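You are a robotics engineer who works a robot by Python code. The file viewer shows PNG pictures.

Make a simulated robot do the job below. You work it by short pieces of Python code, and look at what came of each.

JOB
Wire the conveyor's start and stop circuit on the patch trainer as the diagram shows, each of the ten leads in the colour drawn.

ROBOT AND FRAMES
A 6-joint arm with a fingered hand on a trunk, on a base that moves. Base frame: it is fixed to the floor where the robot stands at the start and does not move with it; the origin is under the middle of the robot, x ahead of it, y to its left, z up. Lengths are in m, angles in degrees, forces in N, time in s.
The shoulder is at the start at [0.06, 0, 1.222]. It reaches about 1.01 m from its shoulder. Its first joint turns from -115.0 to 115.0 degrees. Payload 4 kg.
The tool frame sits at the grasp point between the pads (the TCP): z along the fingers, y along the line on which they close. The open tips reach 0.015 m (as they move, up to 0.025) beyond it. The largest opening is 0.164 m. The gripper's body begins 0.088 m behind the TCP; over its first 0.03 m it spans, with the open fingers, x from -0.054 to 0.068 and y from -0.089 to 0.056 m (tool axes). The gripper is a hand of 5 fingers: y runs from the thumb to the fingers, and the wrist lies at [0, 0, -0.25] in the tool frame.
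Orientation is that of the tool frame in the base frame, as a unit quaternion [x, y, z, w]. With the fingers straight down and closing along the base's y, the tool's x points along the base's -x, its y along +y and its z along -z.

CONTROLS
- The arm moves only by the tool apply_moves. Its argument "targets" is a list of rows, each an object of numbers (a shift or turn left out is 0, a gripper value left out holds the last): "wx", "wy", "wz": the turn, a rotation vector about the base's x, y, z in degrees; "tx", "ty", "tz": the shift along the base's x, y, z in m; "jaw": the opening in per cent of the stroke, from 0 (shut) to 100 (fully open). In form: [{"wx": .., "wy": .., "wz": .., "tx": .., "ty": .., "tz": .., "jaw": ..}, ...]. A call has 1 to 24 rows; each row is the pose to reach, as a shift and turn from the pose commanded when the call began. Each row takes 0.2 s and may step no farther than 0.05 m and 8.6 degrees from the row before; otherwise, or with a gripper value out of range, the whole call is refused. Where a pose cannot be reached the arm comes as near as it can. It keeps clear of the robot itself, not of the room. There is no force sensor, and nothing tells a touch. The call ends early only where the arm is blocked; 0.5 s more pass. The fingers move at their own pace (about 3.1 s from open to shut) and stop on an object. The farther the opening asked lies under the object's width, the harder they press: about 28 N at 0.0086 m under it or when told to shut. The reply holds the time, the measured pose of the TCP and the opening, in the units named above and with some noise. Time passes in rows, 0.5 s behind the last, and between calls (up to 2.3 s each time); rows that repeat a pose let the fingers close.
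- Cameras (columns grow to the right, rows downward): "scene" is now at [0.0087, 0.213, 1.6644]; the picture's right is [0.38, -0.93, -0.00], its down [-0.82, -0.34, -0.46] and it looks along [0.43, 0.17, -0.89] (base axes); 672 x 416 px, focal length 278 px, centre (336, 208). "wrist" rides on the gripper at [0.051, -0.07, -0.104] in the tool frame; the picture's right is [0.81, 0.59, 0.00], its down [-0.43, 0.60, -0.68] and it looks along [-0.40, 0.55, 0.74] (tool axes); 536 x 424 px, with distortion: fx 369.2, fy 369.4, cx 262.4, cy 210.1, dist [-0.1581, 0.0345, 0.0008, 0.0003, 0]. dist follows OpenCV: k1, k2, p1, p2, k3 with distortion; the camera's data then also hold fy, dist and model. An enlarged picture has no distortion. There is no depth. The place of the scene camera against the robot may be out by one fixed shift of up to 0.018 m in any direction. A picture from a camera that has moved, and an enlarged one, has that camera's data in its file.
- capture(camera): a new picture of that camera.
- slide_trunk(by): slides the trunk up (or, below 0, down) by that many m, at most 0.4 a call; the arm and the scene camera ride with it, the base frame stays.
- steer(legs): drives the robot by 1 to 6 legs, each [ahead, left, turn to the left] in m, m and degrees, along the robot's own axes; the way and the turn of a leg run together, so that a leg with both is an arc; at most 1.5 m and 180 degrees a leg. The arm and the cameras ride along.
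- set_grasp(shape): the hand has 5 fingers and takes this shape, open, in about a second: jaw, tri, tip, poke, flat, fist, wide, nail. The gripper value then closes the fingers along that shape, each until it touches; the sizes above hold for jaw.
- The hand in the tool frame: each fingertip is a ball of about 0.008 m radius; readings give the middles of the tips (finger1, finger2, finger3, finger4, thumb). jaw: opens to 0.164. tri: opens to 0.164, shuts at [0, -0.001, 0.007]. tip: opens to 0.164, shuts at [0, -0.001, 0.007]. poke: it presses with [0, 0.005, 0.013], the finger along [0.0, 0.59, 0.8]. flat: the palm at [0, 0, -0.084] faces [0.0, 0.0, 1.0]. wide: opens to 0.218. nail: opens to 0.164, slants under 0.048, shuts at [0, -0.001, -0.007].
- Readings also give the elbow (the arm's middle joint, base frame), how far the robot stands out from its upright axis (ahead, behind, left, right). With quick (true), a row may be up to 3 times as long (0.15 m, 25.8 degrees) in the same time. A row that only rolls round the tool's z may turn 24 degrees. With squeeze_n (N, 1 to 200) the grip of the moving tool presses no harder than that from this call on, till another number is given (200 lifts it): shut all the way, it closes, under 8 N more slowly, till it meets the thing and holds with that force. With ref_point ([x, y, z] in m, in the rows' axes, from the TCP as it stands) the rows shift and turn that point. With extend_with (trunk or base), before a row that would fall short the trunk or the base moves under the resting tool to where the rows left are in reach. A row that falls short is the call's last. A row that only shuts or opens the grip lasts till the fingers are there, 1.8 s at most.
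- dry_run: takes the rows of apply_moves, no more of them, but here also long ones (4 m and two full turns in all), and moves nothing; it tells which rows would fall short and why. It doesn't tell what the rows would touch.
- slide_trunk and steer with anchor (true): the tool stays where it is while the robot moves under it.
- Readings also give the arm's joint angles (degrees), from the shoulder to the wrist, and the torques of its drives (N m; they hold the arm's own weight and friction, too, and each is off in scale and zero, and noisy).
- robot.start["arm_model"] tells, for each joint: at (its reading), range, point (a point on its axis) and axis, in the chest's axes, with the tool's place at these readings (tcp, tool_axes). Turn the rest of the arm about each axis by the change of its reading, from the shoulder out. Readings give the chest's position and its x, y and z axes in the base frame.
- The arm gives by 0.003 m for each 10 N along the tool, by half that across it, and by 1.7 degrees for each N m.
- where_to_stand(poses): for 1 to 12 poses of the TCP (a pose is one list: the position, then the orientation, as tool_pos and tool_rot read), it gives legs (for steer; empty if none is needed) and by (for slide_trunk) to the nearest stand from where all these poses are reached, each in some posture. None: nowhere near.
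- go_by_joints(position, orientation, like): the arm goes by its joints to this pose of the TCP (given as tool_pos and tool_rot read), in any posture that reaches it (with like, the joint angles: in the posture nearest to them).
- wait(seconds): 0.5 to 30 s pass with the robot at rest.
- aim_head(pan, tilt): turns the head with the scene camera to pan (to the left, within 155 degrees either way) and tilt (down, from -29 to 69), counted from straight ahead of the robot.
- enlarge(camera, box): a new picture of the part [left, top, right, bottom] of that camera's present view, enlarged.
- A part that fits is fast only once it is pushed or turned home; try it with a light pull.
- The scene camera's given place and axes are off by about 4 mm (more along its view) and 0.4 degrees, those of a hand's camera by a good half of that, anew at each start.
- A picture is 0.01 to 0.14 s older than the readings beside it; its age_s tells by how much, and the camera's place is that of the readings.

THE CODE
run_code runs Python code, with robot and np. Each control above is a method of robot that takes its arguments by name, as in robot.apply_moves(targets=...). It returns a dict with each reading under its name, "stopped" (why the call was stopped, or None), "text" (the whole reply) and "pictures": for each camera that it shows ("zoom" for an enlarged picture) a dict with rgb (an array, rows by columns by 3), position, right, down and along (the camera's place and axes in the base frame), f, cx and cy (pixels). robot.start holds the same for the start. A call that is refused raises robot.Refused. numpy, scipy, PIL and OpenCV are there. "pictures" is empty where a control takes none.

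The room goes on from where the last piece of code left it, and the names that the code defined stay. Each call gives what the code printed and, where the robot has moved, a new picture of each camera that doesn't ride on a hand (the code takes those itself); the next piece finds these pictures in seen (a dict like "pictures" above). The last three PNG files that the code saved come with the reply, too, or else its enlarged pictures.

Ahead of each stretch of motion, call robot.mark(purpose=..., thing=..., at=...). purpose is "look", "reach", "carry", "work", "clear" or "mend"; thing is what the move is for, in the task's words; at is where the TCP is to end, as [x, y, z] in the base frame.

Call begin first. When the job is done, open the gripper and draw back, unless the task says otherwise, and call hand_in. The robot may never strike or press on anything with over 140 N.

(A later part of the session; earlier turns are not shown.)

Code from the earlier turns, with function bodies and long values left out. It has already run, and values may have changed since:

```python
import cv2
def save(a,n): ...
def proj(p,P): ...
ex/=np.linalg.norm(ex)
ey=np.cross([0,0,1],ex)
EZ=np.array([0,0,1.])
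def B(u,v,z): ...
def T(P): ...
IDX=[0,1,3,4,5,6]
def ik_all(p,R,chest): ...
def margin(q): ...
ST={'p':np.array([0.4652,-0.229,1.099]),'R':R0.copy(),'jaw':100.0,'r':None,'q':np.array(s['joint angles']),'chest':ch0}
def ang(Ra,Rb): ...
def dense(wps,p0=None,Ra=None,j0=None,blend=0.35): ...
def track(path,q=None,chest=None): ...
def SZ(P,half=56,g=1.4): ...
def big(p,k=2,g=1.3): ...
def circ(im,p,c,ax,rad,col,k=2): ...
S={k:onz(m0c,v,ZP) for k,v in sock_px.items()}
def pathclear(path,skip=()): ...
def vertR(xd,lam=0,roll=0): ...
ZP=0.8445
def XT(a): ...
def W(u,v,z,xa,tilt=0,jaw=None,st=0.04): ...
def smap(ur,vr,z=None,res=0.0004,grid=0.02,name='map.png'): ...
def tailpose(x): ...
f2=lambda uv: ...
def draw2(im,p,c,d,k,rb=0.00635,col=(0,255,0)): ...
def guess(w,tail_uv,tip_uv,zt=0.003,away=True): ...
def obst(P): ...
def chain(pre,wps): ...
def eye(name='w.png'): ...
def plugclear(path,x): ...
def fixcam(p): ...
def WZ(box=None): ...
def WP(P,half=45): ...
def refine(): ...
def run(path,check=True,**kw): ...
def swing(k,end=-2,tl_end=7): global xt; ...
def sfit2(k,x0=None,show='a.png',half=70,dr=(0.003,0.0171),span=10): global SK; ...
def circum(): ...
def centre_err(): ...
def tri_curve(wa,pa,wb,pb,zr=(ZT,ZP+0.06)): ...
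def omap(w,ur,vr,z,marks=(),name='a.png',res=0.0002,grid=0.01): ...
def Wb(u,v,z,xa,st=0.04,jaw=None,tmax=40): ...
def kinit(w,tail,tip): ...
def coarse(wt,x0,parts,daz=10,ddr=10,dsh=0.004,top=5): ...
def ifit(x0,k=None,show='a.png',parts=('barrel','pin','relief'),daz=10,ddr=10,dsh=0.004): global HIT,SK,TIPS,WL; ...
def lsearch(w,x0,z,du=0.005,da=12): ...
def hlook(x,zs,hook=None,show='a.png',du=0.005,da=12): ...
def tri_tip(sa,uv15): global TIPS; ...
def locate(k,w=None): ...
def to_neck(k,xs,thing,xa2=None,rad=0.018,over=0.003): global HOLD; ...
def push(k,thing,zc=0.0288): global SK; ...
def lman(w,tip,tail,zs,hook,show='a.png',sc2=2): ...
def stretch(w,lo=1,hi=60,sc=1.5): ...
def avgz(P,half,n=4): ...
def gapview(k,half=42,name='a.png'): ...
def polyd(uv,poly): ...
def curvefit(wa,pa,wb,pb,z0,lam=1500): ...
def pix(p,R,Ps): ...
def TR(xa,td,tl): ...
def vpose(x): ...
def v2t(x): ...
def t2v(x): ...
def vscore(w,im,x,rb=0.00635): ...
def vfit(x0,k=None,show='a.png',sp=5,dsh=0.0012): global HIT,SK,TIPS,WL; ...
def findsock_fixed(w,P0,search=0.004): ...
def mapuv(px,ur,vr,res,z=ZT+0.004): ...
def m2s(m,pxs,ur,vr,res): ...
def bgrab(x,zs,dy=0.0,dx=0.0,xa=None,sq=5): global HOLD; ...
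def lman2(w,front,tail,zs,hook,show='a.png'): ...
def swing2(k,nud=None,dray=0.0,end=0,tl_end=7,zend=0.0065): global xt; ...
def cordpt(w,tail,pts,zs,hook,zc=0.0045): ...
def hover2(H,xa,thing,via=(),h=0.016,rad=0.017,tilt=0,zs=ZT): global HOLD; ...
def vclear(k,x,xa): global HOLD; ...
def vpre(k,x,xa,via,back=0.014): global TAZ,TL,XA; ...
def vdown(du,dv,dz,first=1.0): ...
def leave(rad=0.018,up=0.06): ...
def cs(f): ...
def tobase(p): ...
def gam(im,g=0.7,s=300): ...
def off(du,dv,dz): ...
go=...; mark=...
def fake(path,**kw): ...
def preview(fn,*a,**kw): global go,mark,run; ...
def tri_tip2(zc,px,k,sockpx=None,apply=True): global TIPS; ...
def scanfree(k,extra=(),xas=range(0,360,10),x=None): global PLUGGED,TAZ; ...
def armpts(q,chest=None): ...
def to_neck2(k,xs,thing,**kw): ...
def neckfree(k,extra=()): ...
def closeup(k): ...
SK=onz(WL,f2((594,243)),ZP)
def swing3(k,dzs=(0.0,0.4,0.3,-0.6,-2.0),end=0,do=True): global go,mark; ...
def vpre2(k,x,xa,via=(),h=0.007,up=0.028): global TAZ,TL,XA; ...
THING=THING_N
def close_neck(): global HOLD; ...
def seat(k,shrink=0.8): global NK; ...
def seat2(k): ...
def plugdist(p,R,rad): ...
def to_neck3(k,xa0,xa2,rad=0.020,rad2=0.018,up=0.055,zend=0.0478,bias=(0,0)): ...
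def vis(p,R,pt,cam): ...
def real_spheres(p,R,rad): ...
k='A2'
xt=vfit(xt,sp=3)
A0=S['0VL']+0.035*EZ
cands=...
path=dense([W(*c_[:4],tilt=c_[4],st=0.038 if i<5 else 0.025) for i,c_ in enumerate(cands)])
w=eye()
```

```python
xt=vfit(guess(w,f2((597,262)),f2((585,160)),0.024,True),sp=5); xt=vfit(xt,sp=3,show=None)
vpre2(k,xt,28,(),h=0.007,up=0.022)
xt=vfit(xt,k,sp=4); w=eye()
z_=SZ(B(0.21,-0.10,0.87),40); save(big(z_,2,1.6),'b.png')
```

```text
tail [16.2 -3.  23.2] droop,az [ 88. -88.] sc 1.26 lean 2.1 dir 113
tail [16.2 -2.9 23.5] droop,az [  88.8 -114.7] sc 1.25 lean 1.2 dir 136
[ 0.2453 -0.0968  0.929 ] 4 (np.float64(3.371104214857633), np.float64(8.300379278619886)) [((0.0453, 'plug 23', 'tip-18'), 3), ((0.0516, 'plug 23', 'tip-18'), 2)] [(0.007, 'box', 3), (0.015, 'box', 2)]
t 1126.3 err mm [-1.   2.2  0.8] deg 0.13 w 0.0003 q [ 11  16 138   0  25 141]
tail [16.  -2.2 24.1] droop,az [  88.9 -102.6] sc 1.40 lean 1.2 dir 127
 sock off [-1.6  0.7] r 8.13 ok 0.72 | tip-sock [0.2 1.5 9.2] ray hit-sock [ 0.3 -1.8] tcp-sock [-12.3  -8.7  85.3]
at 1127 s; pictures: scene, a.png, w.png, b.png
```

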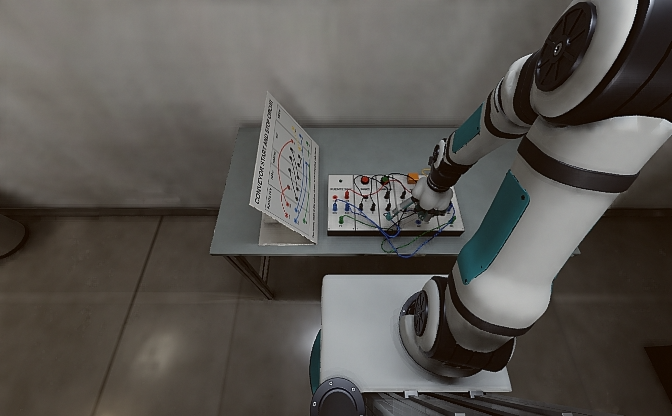

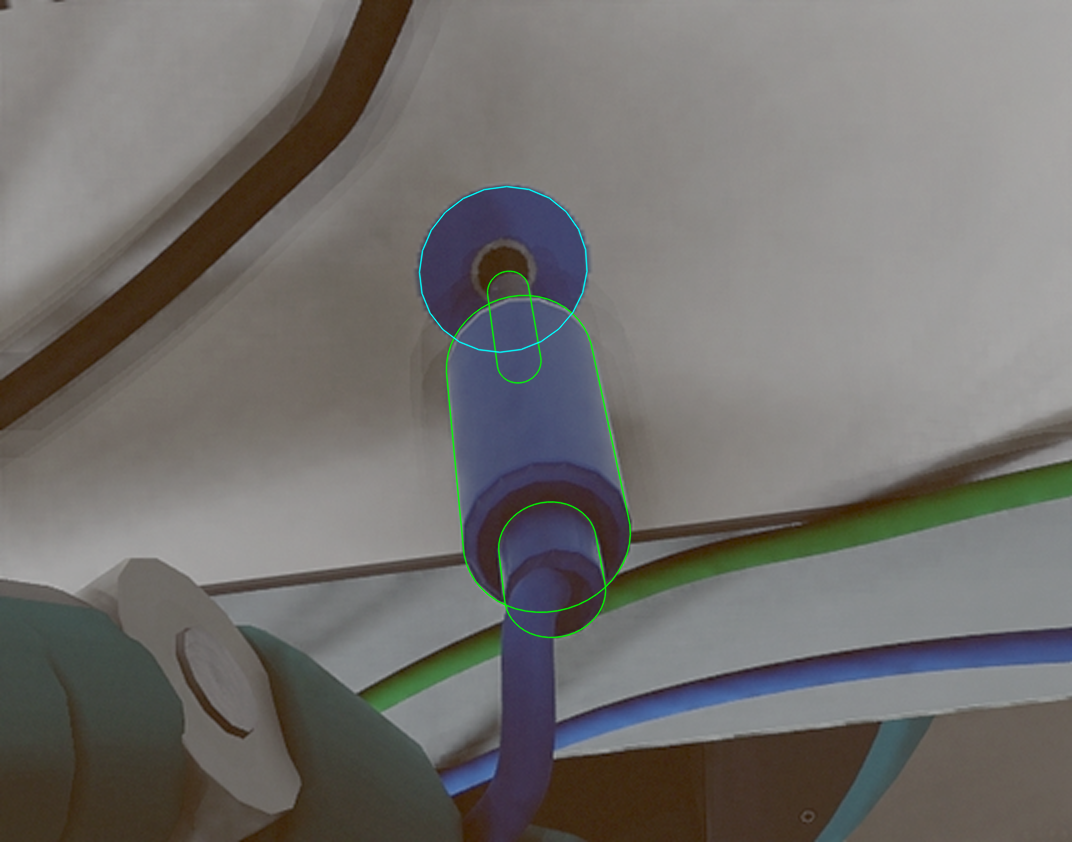

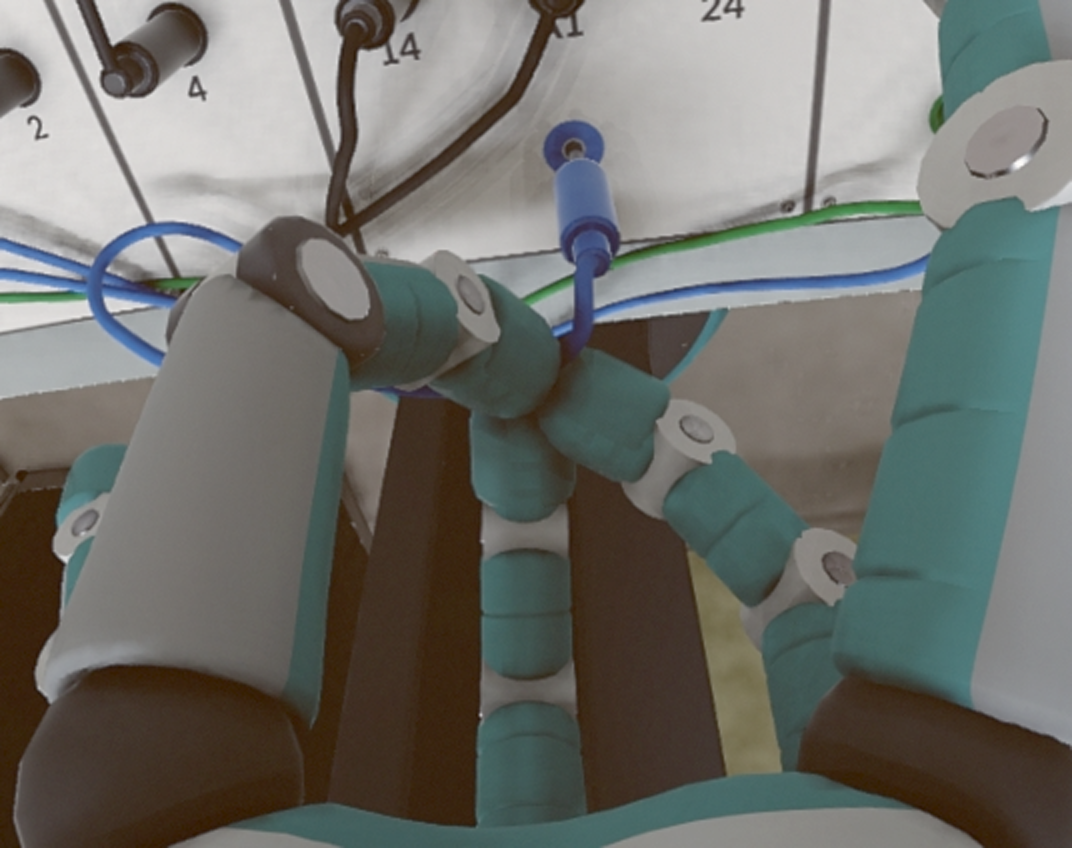

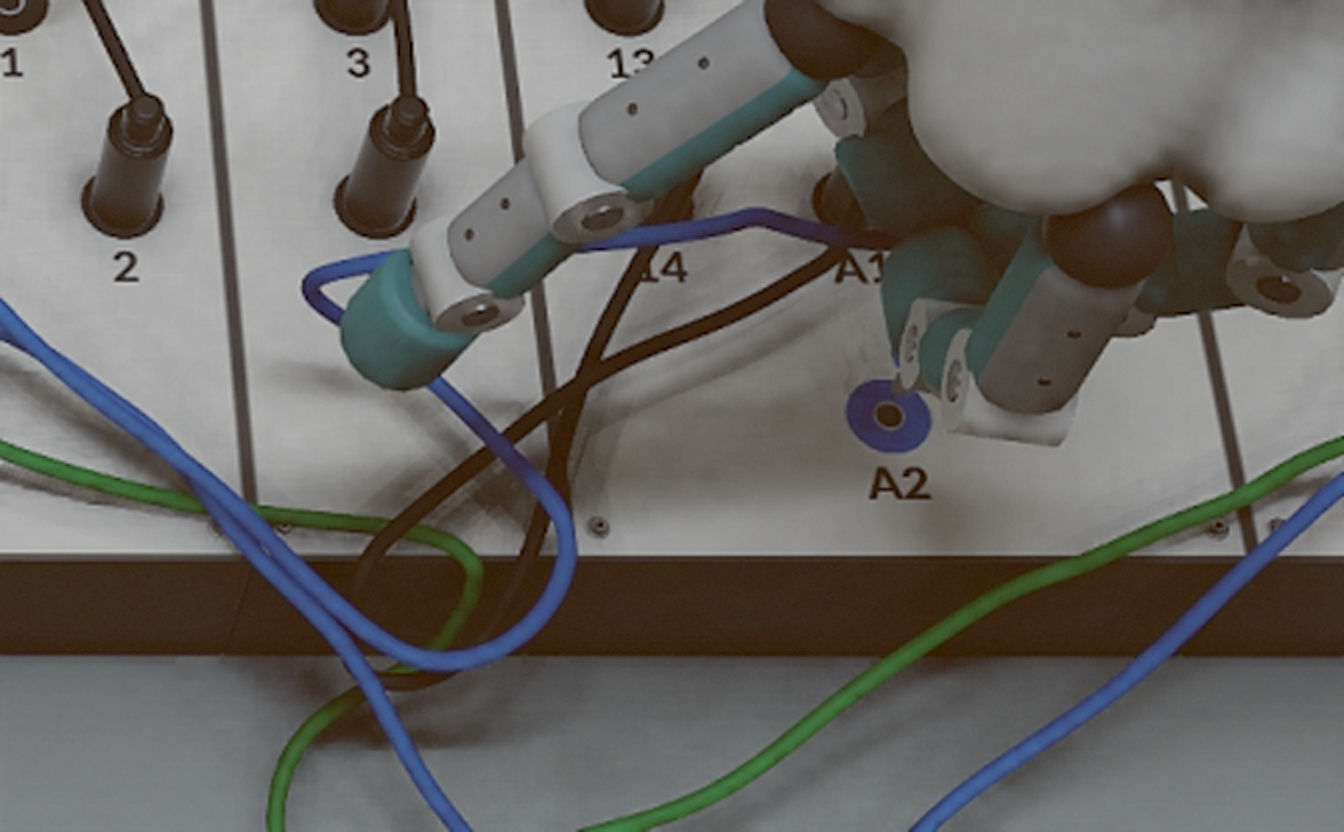

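```python
cands=[(0.262,-0.115,0.955,28,0,0.02),(0.33,-0.17,0.96,35,-3,0.03),(0.41,-0.19,0.935,55,-3,0.03),(0.37,-0.195,0.915,85,-4,0.02),(0.31,-0.165,0.93,92,-3,0.02),(0.258,-0.112,0.95,88,0,0.018)]
for c_ in cands:
    w_=W(*c_[:4],tilt=c_[4]); print(c_,round(np.linalg.norm(w_[0]-A0),3),[(round(margin(q)),np.round(q[IDX]).astype(int).tolist()) for q in ik_all(w_[0],w_[1],ST['chest'])][:1])
path=dense([W(*c_[:4],tilt=c_[4],st=c_[5]) for c_ in cands]); print(len(path),track(path)[1:],pathclear(path),plugclear(path,xt))
```

```text
(0.262, -0.115, 0.955, 28, 0, 0.02) 0.294 [(6, [15, 11, 141, 0, 28, 137])]
(0.33, -0.17, 0.96, 35, -3, 0.03) 0.374 [(4, [30, 9, 143, 0, 31, 115])]
(0.41, -0.19, 0.935, 55, -3, 0.03) 0.451 [(9, [44, 16, 138, 0, 29, 81])]
(0.37, -0.195, 0.915, 85, -4, 0.02) 0.413 [(5, [39, 18, 142, 0, 25, 56])]
(0.31, -0.165, 0.93, 92, -3, 0.02) 0.349 [(3, [26, 14, 144, 0, 26, 62])]
(0.258, -0.112, 0.95, 88, 0, 0.018) 0.288 [(6, [14, 12, 141, 0, 27, 78])]
20 (np.float64(11.138802842930431), np.float64(3.553619646818163)) [((0.0216, 'plug PER', 'tip-18'), 10), ((0.0223, 'plug PER', 'tip-18'), 11)] [(0.0185, 'box', 17), (0.0203, 'box', 0)]
at 1127 s; pictures: none, as the robot has not moved
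```

```python
cands[2]=(0.398,-0.19,0.935,55,-3,0.03)
path=dense([W(*c_[:4],tilt=c_[4],st=c_[5]) for c_ in cands])
mark('mend',THING,path[-1][0]); run(path)
w=eye()
m=smap((-0.1,0.42),(-0.30,0.14),res=0.0005,z=ZP)
```

```text
t 1131.3 err mm [1.1 1.2 0.6] deg 0.29 w 0.0003 q [ 14  12 140   0  28  78]
at 1133 s; pictures: scene, w.png, map.png
```

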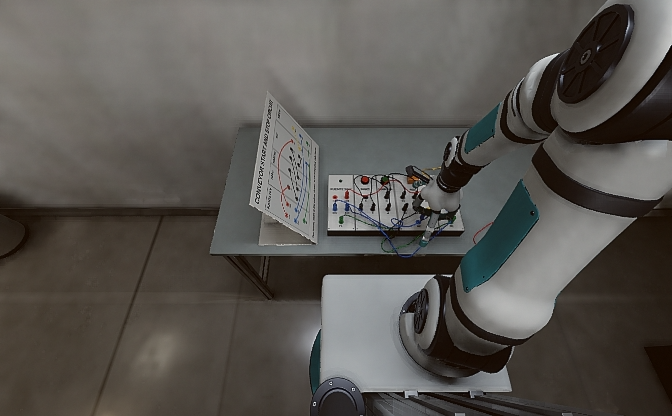

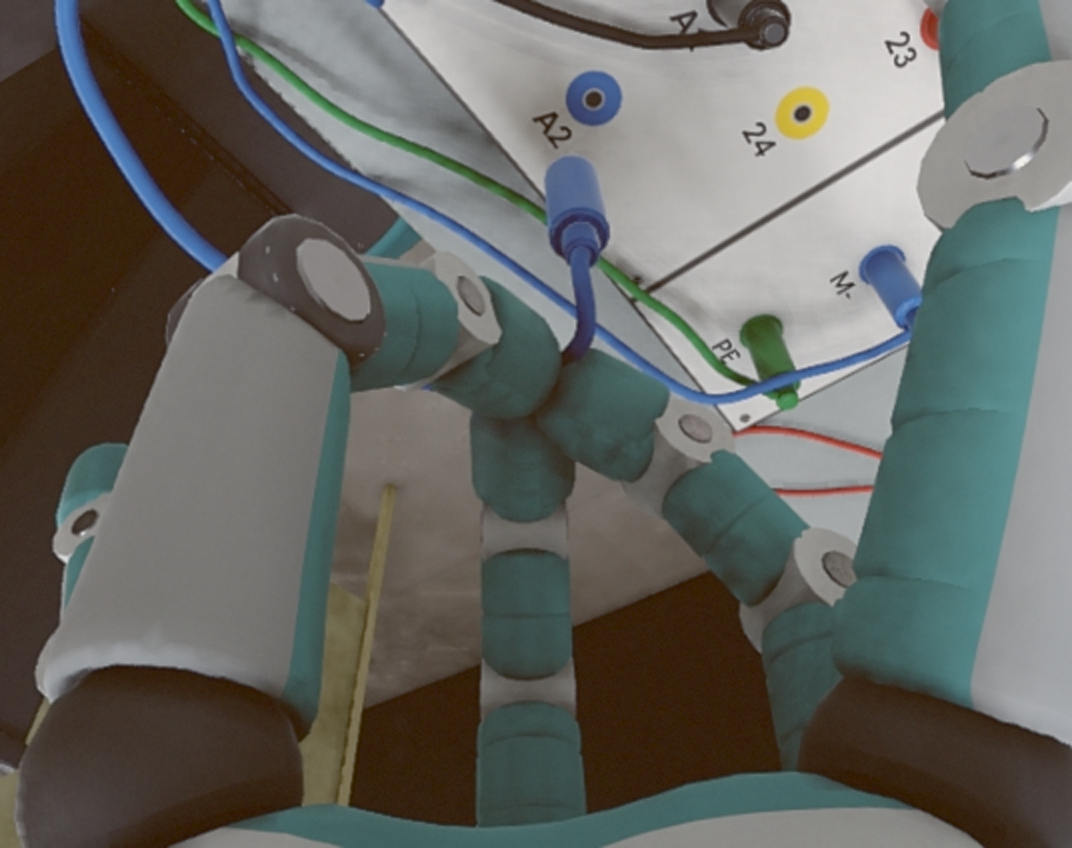

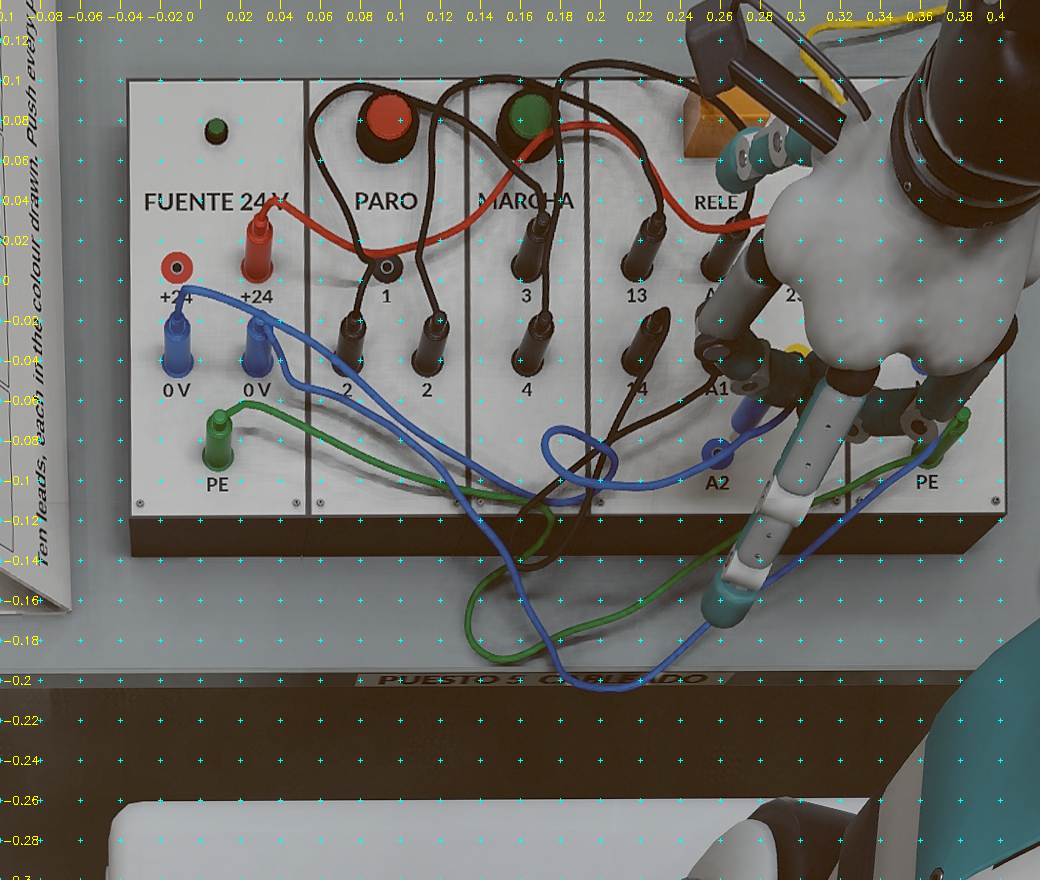

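```python
xt=vfit(guess(w,f2((581,245)),f2((570,158)),0.024,True),sp=5); xt=vfit(xt,sp=3,show=None)
vpre2(k,xt,88,(),h=0.007,up=0.012)
xt=vfit(xt,k,sp=4)
zc=SZ(S[k]+0.012*EZ,14); save(zc['rgb'],'b.png'); print(proj(zc,TIPS),proj(zc,S[k]))
```

```text
tail [15.  -5.  25.4] droop,az [ 88.9 -31.8] sc 1.41 lean 1.0 dir 119
tail [15.1 -5.3 24.8] droop,az [ 89. -33.] sc 1.39 lean 1.0 dir 120
[ 0.263  -0.1019  0.9303] 2 (np.float64(3.33745123908486), np.float64(8.355335427505935)) [((0.0396, 'plug 13', 'tip-18'), 1), ((0.0485, 'plug 13', 'tip-18'), 0)] [(0.007, 'box', 1), (0.0168, 'box', 0)]
t 1134.1 err mm [0.1 1.9 0.6] deg 0.30 w 0.0003 q [ 14  16 138   0  26  78]
tail [15.6 -8.5 21.4] droop,az [88.4  0.4] sc 1.48 lean 1.5 dir 91
 sock off [-1.9 -0.4] r 8.01 ok 0.74 | tip-sock [-1.2  4.3 13.1] ray hit-sock [2.9 2. ] tcp-sock [  6.8 -13.   86.5]
[318.9469 188.2393] [320.2658 234.9282]
at 1136 s; pictures: scene, a.png, b.png
```

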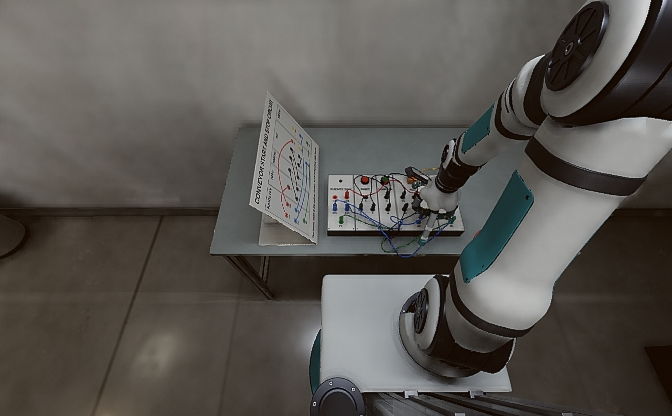

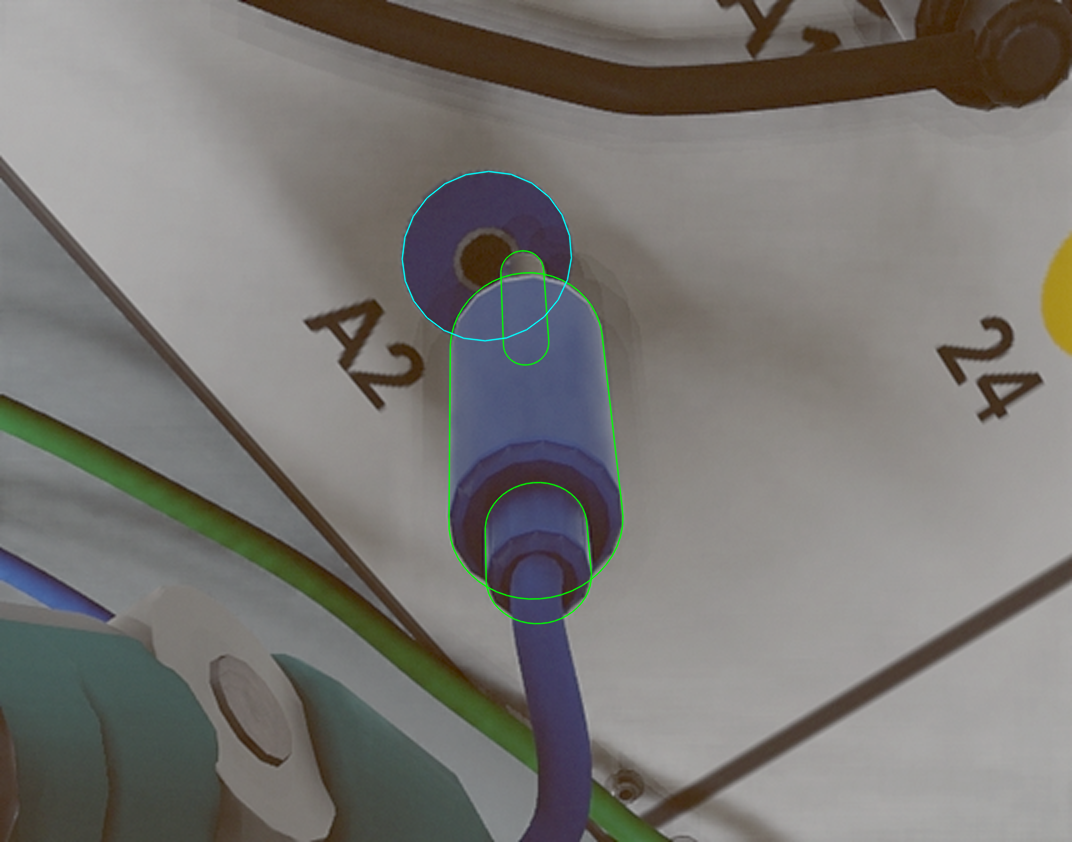

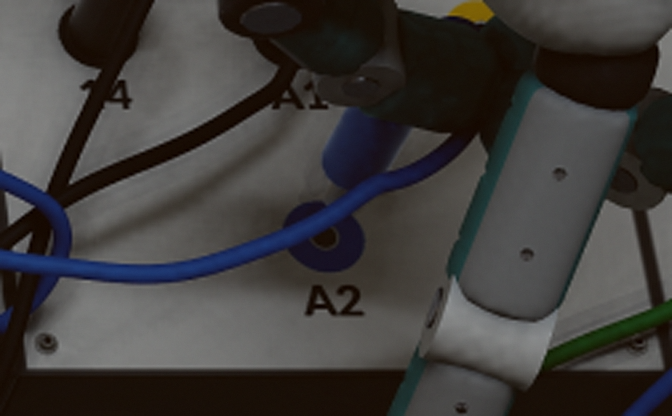

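```python
xt=vfit(xt,k,sp=3,show=None)
zc=SZ(S[k]+0.012*EZ,7); im=(255*(zc['rgb']/255.)**0.5).astype(np.uint8); im=cv2.resize(im,None,fx=1.5,fy=1.5,interpolation=cv2.INTER_CUBIC); c,d=tailpose(xt); off=S[k]-SK
draw2(im,zc,ST['pm']+ST['Rm']@c+off,ST['Rm']@d,1.5); circ(im,zc,S[k],EZ,0.008,(0,255,255),1.5); save(im,'b.png'); print(proj(zc,TIPS+off)*1.5,proj(zc,S[k])*1.5)
```

```text
tail [15.6 -8.9 21.1] droop,az [89.5 74.7] sc 1.47 lean 0.4 dir 5
 sock off [-1.9 -0.4] r 8.01 ok 0.74 | tip-sock [-1.1  2.9 13.4] ray hit-sock [3.1 0.4] tcp-sock [  6.8 -13.   86.5]
[494.6038 287.4527] [480.3987 352.3923]
at 1136 s; pictures: b.png
```

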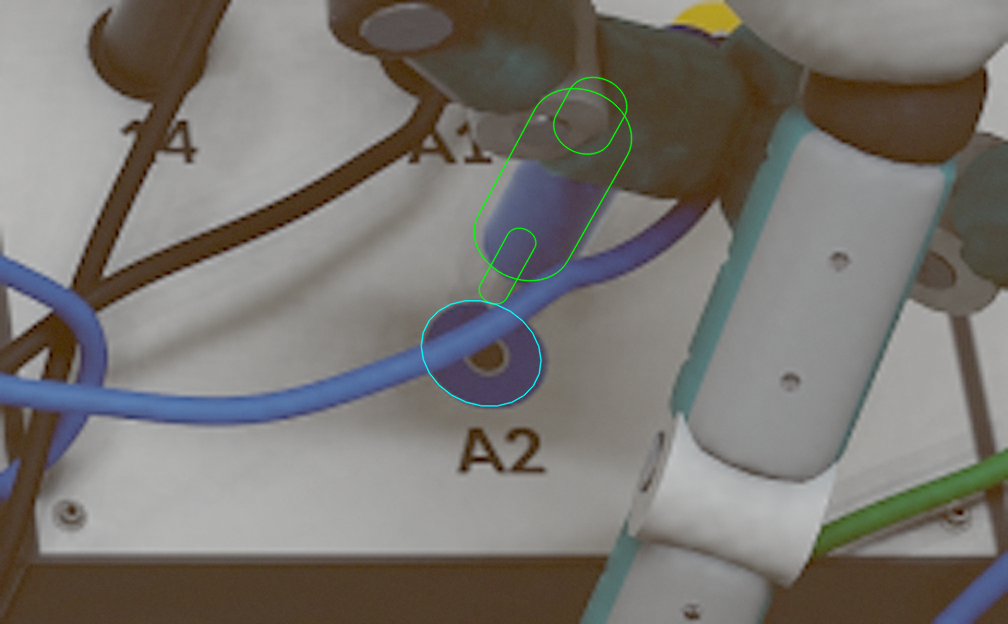

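```python
p=ST['p'].copy(); R=ST['R'].copy()
wps=[(p+0.001*(0.6*ex-2.6*ey-4*EZ),R,None,.002),(p+0.001*(0.6*ex-2.6*ey-9*EZ),R,None,.002)]
mark('carry',THING,wps[-1][0]); go(wps)
for i in range(2): xt=vfit(xt,k,sp=3)
closeup(k)
```

```text
t 1137.4 err mm [ 0.3 -0.3  1.1] deg 0.30 w 0.0003 q [ 15  17 139   0  24  78]
tail [15.1 -9.7 21.4] droop,az [88.8  7.7] sc 1.47 lean 1.2 dir 82
 sock off [-2.1 -0.7] r 8.05 ok 0.60 | tip-sock [-1.1 -0.9  4.5] ray hit-sock [-0.  -1.6] tcp-sock [  7.8 -17.5  78. ]
tail [15.1 -9.7 21.4] droop,az [88.7  8.3] sc 1.46 lean 1.2 dir 81
 sock off [-2.2 -0.7] r 8.04 ok 0.61 | tip-sock [-1.1 -0.9  4.5] ray hit-sock [-0.  -1.5] tcp-sock [  7.8 -17.5  78. ]
at 1138 s; pictures: scene, a.png, b.png
```

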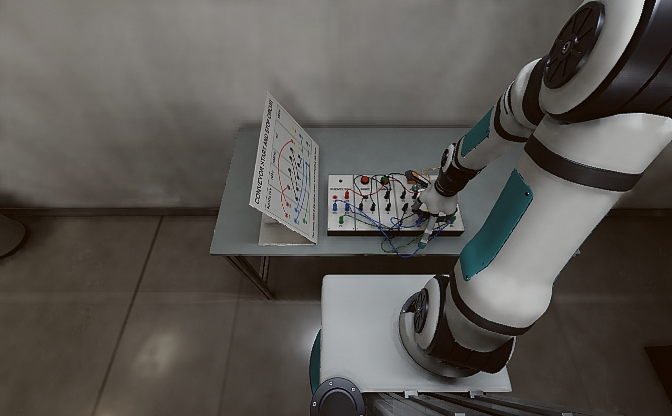

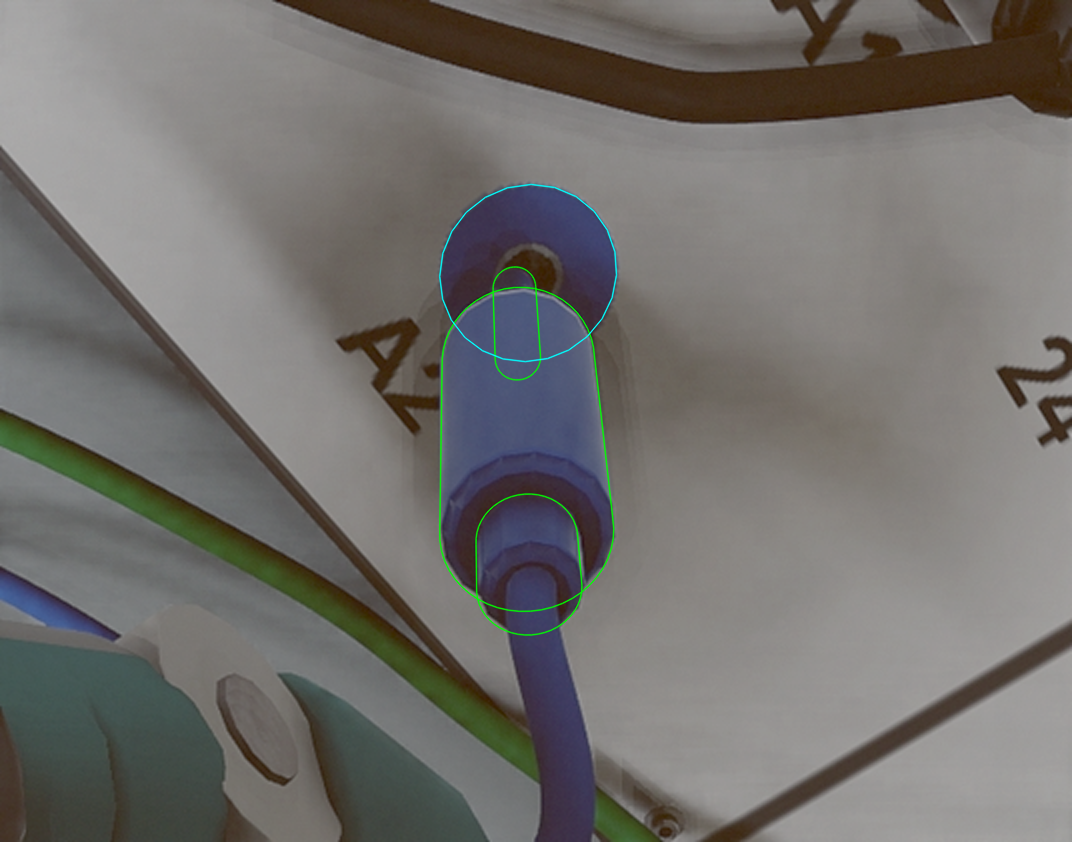

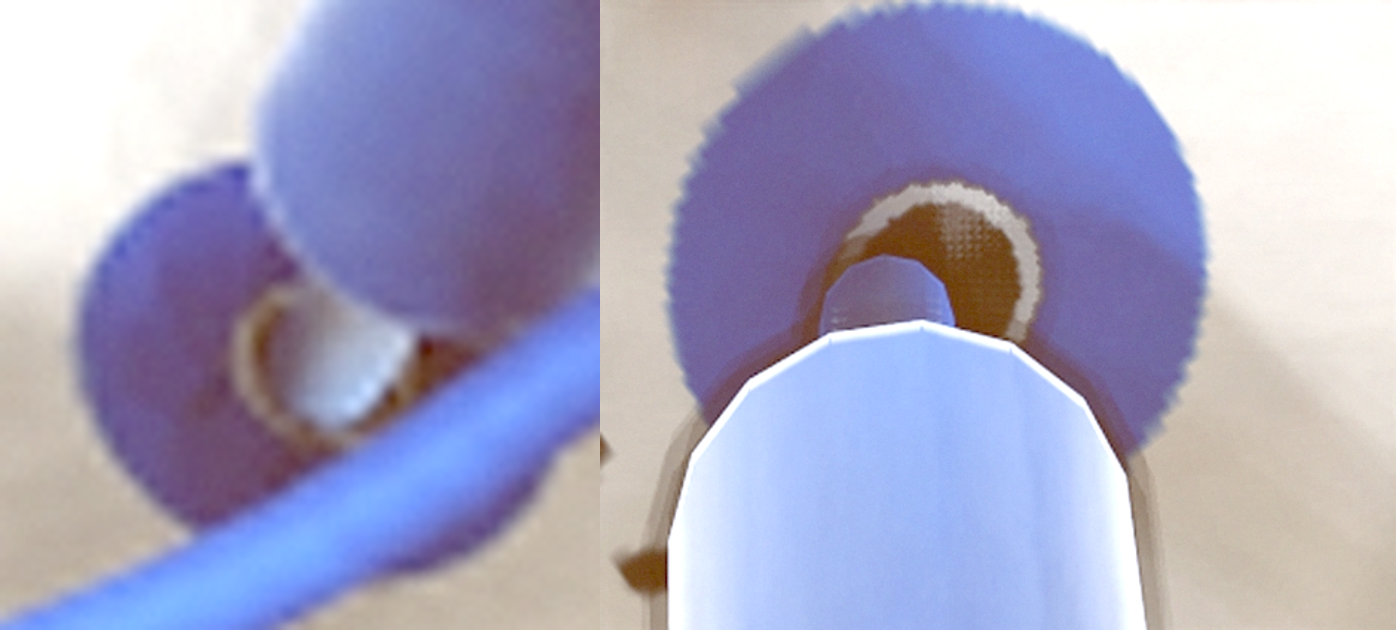

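```python
p=ST['p'].copy(); R=ST['R'].copy()
wps=[(p+0.001*(0.6*ex+1.7*ey+0.5*EZ),R,None,.001),(p+0.001*(0.6*ex+1.9*ey-1.5*EZ),R,None,.002),(p+0.001*(0.6*ex+1.9*ey-4.0*EZ),R,None,.0015)]
go(wps)
xs=sfit2(k,dr=(0.001,0.005)); closeup(k)
```

```text
t 1139.5 err mm [-0.2  0.2  1.5] deg 0.30 w 0.0003 q [ 15  18 139   0  23  78]
depth 1.3 lean [1.4 0.4] sc 1.42 r 8.06 ok 0.58 | rear-sock [-1.1 -0.4 44.6] tcp-sock [  7.9 -15.8  74.3] neck in tool [15.1 -9.7 26. ]
at 1140 s; pictures: scene, a.png, b.png
```

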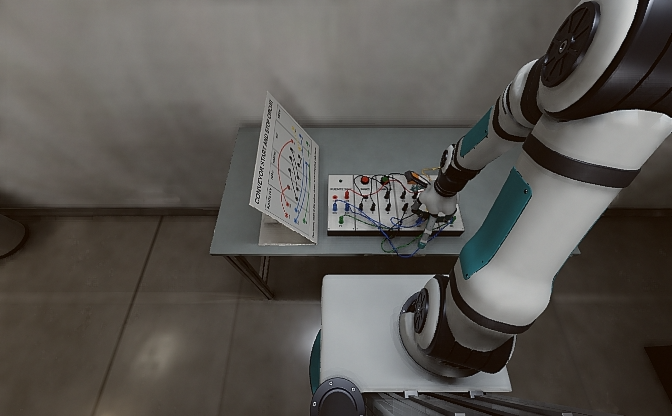

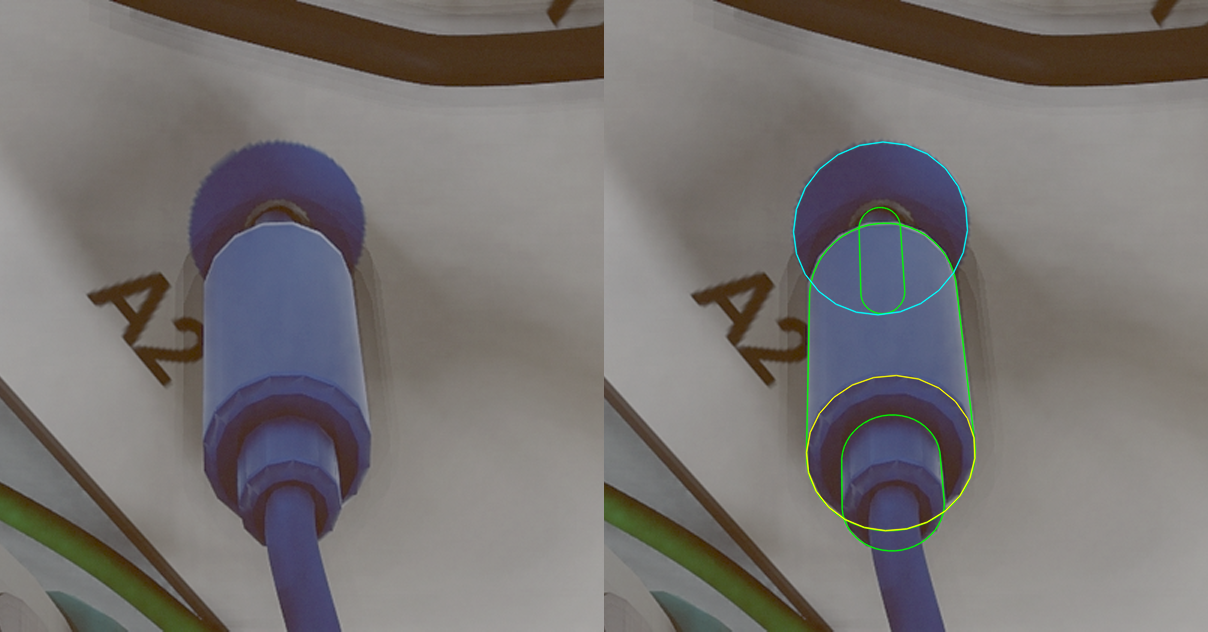

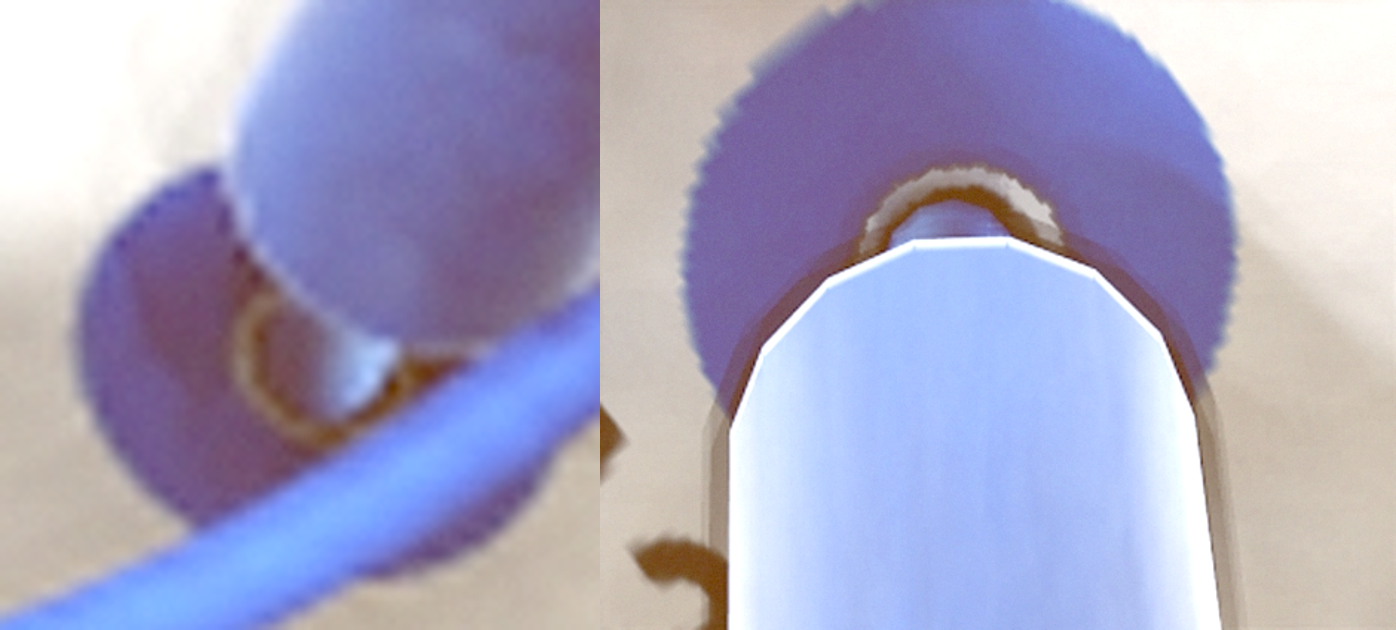

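```python
def neckgo(necks,lean=(0,0),st=0.004):
    off=ST['p']-ST['pm']; R=ST['R'].copy(); N=SK+0.001*(lean[0]*ex+lean[1]*ey+47.8*EZ)
    wps=[(N-R@(np.array(n_)*0.001)+off,R,None,st) for n_ in necks]; path=dense(wps); print([np.round(1000*(T(w_[0])-T(SK)),1).tolist() for w_ in wps],pathclear(path))
    mark('work',THING,wps[-1][0]); run(path)
neckgo([(17.5,-13.5,23.5),(20.8,-18,19.0)])
xs=sfit2(k,dr=(0.001,0.005),span=14); w=eye()
```

```text
[[13.0, -18.2, 69.8], [17.4, -21.7, 65.3]] [((0.0212, 'plug A1B', 'tip-18'), 3), ((0.0243, 'plug A1B', 'tip-18'), 2)]
t 1140.9 err mm [-0.2 -0.6  0.1] deg 0.33 w 0.0003 q [ 16  19 139   0  22  76]
depth 1.8 lean [4.5 4.3] sc 1.44 r 8.09 ok 0.57 | rear-sock [-3.7 -3.6 43.9] tcp-sock [ 16.5 -21.7  65.4] neck in tool [ 17.  -21.2  17.8]
at 1141 s; pictures: scene, a.png, w.png
```

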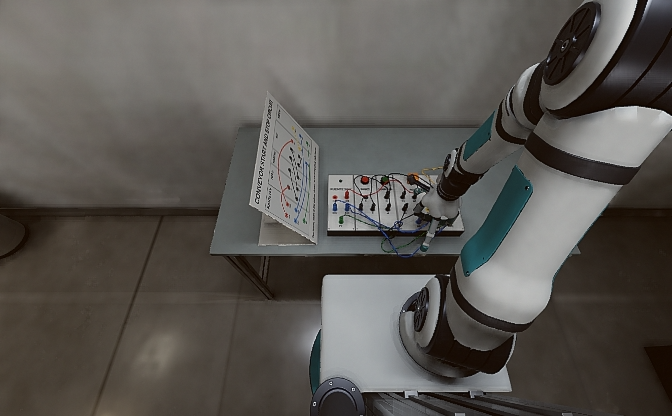

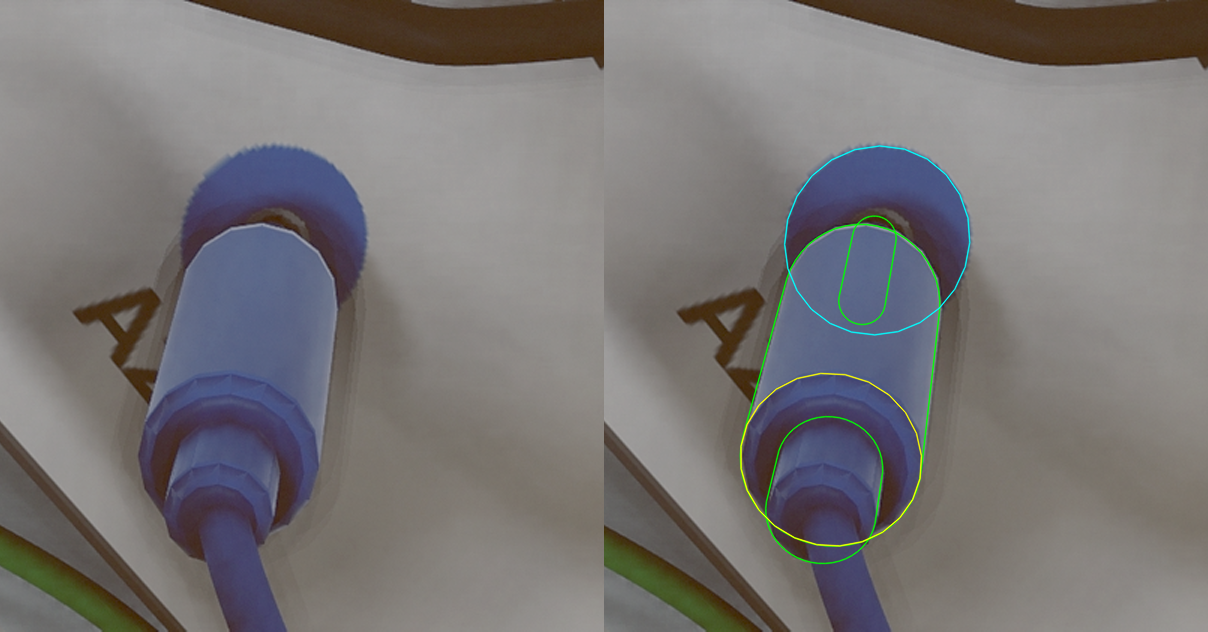

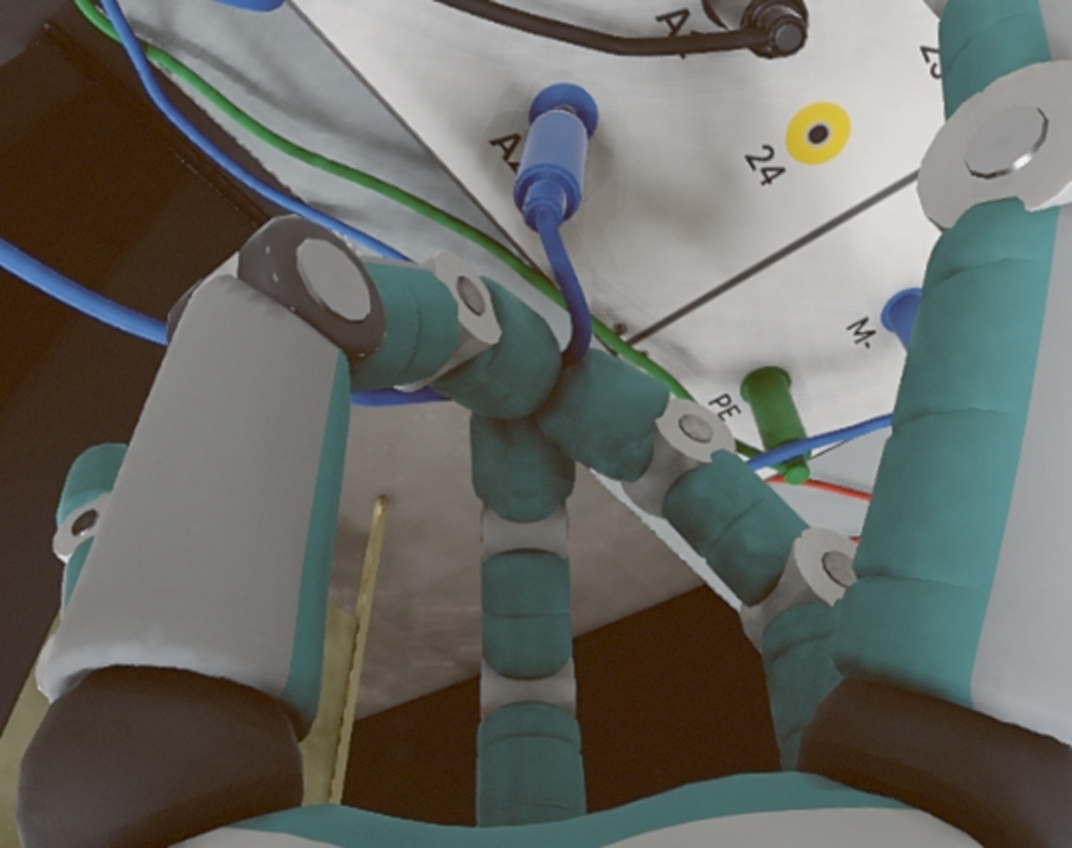

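```python
neckgo([(18,-24,13.5),(18.6,-26.2,8.5),(19,-27.3,3.0)])
xs=sfit2(k,dr=(0.001,0.005),span=14); w=eye()
z_=SZ(B(0.21,-0.10,0.87),40); save(big(z_,2,1.6),'b.png')
```

```text
[[23.6, -18.2, 61.2], [25.7, -18.9, 56.2], [26.8, -19.3, 50.7]] [((0.0121, 'plug A1T', 'tip-18'), 4), ((0.0135, 'plug A1T', 'tip-18'), 3)]
t 1142.5 err mm [-0.7  0.4  0.9] deg 0.26 w 0.0003 q [ 18  22 138   0  20  74]
depth 2.4 lean [1.8 4.1] sc 1.47 r 8.09 ok 0.57 | rear-sock [-1.4 -3.4 43.5] tcp-sock [ 27.  -18.4  51.7] neck in tool [ 13.7 -29.1   4.5]
at 1142 s; pictures: scene, a.png, w.png, b.png
```

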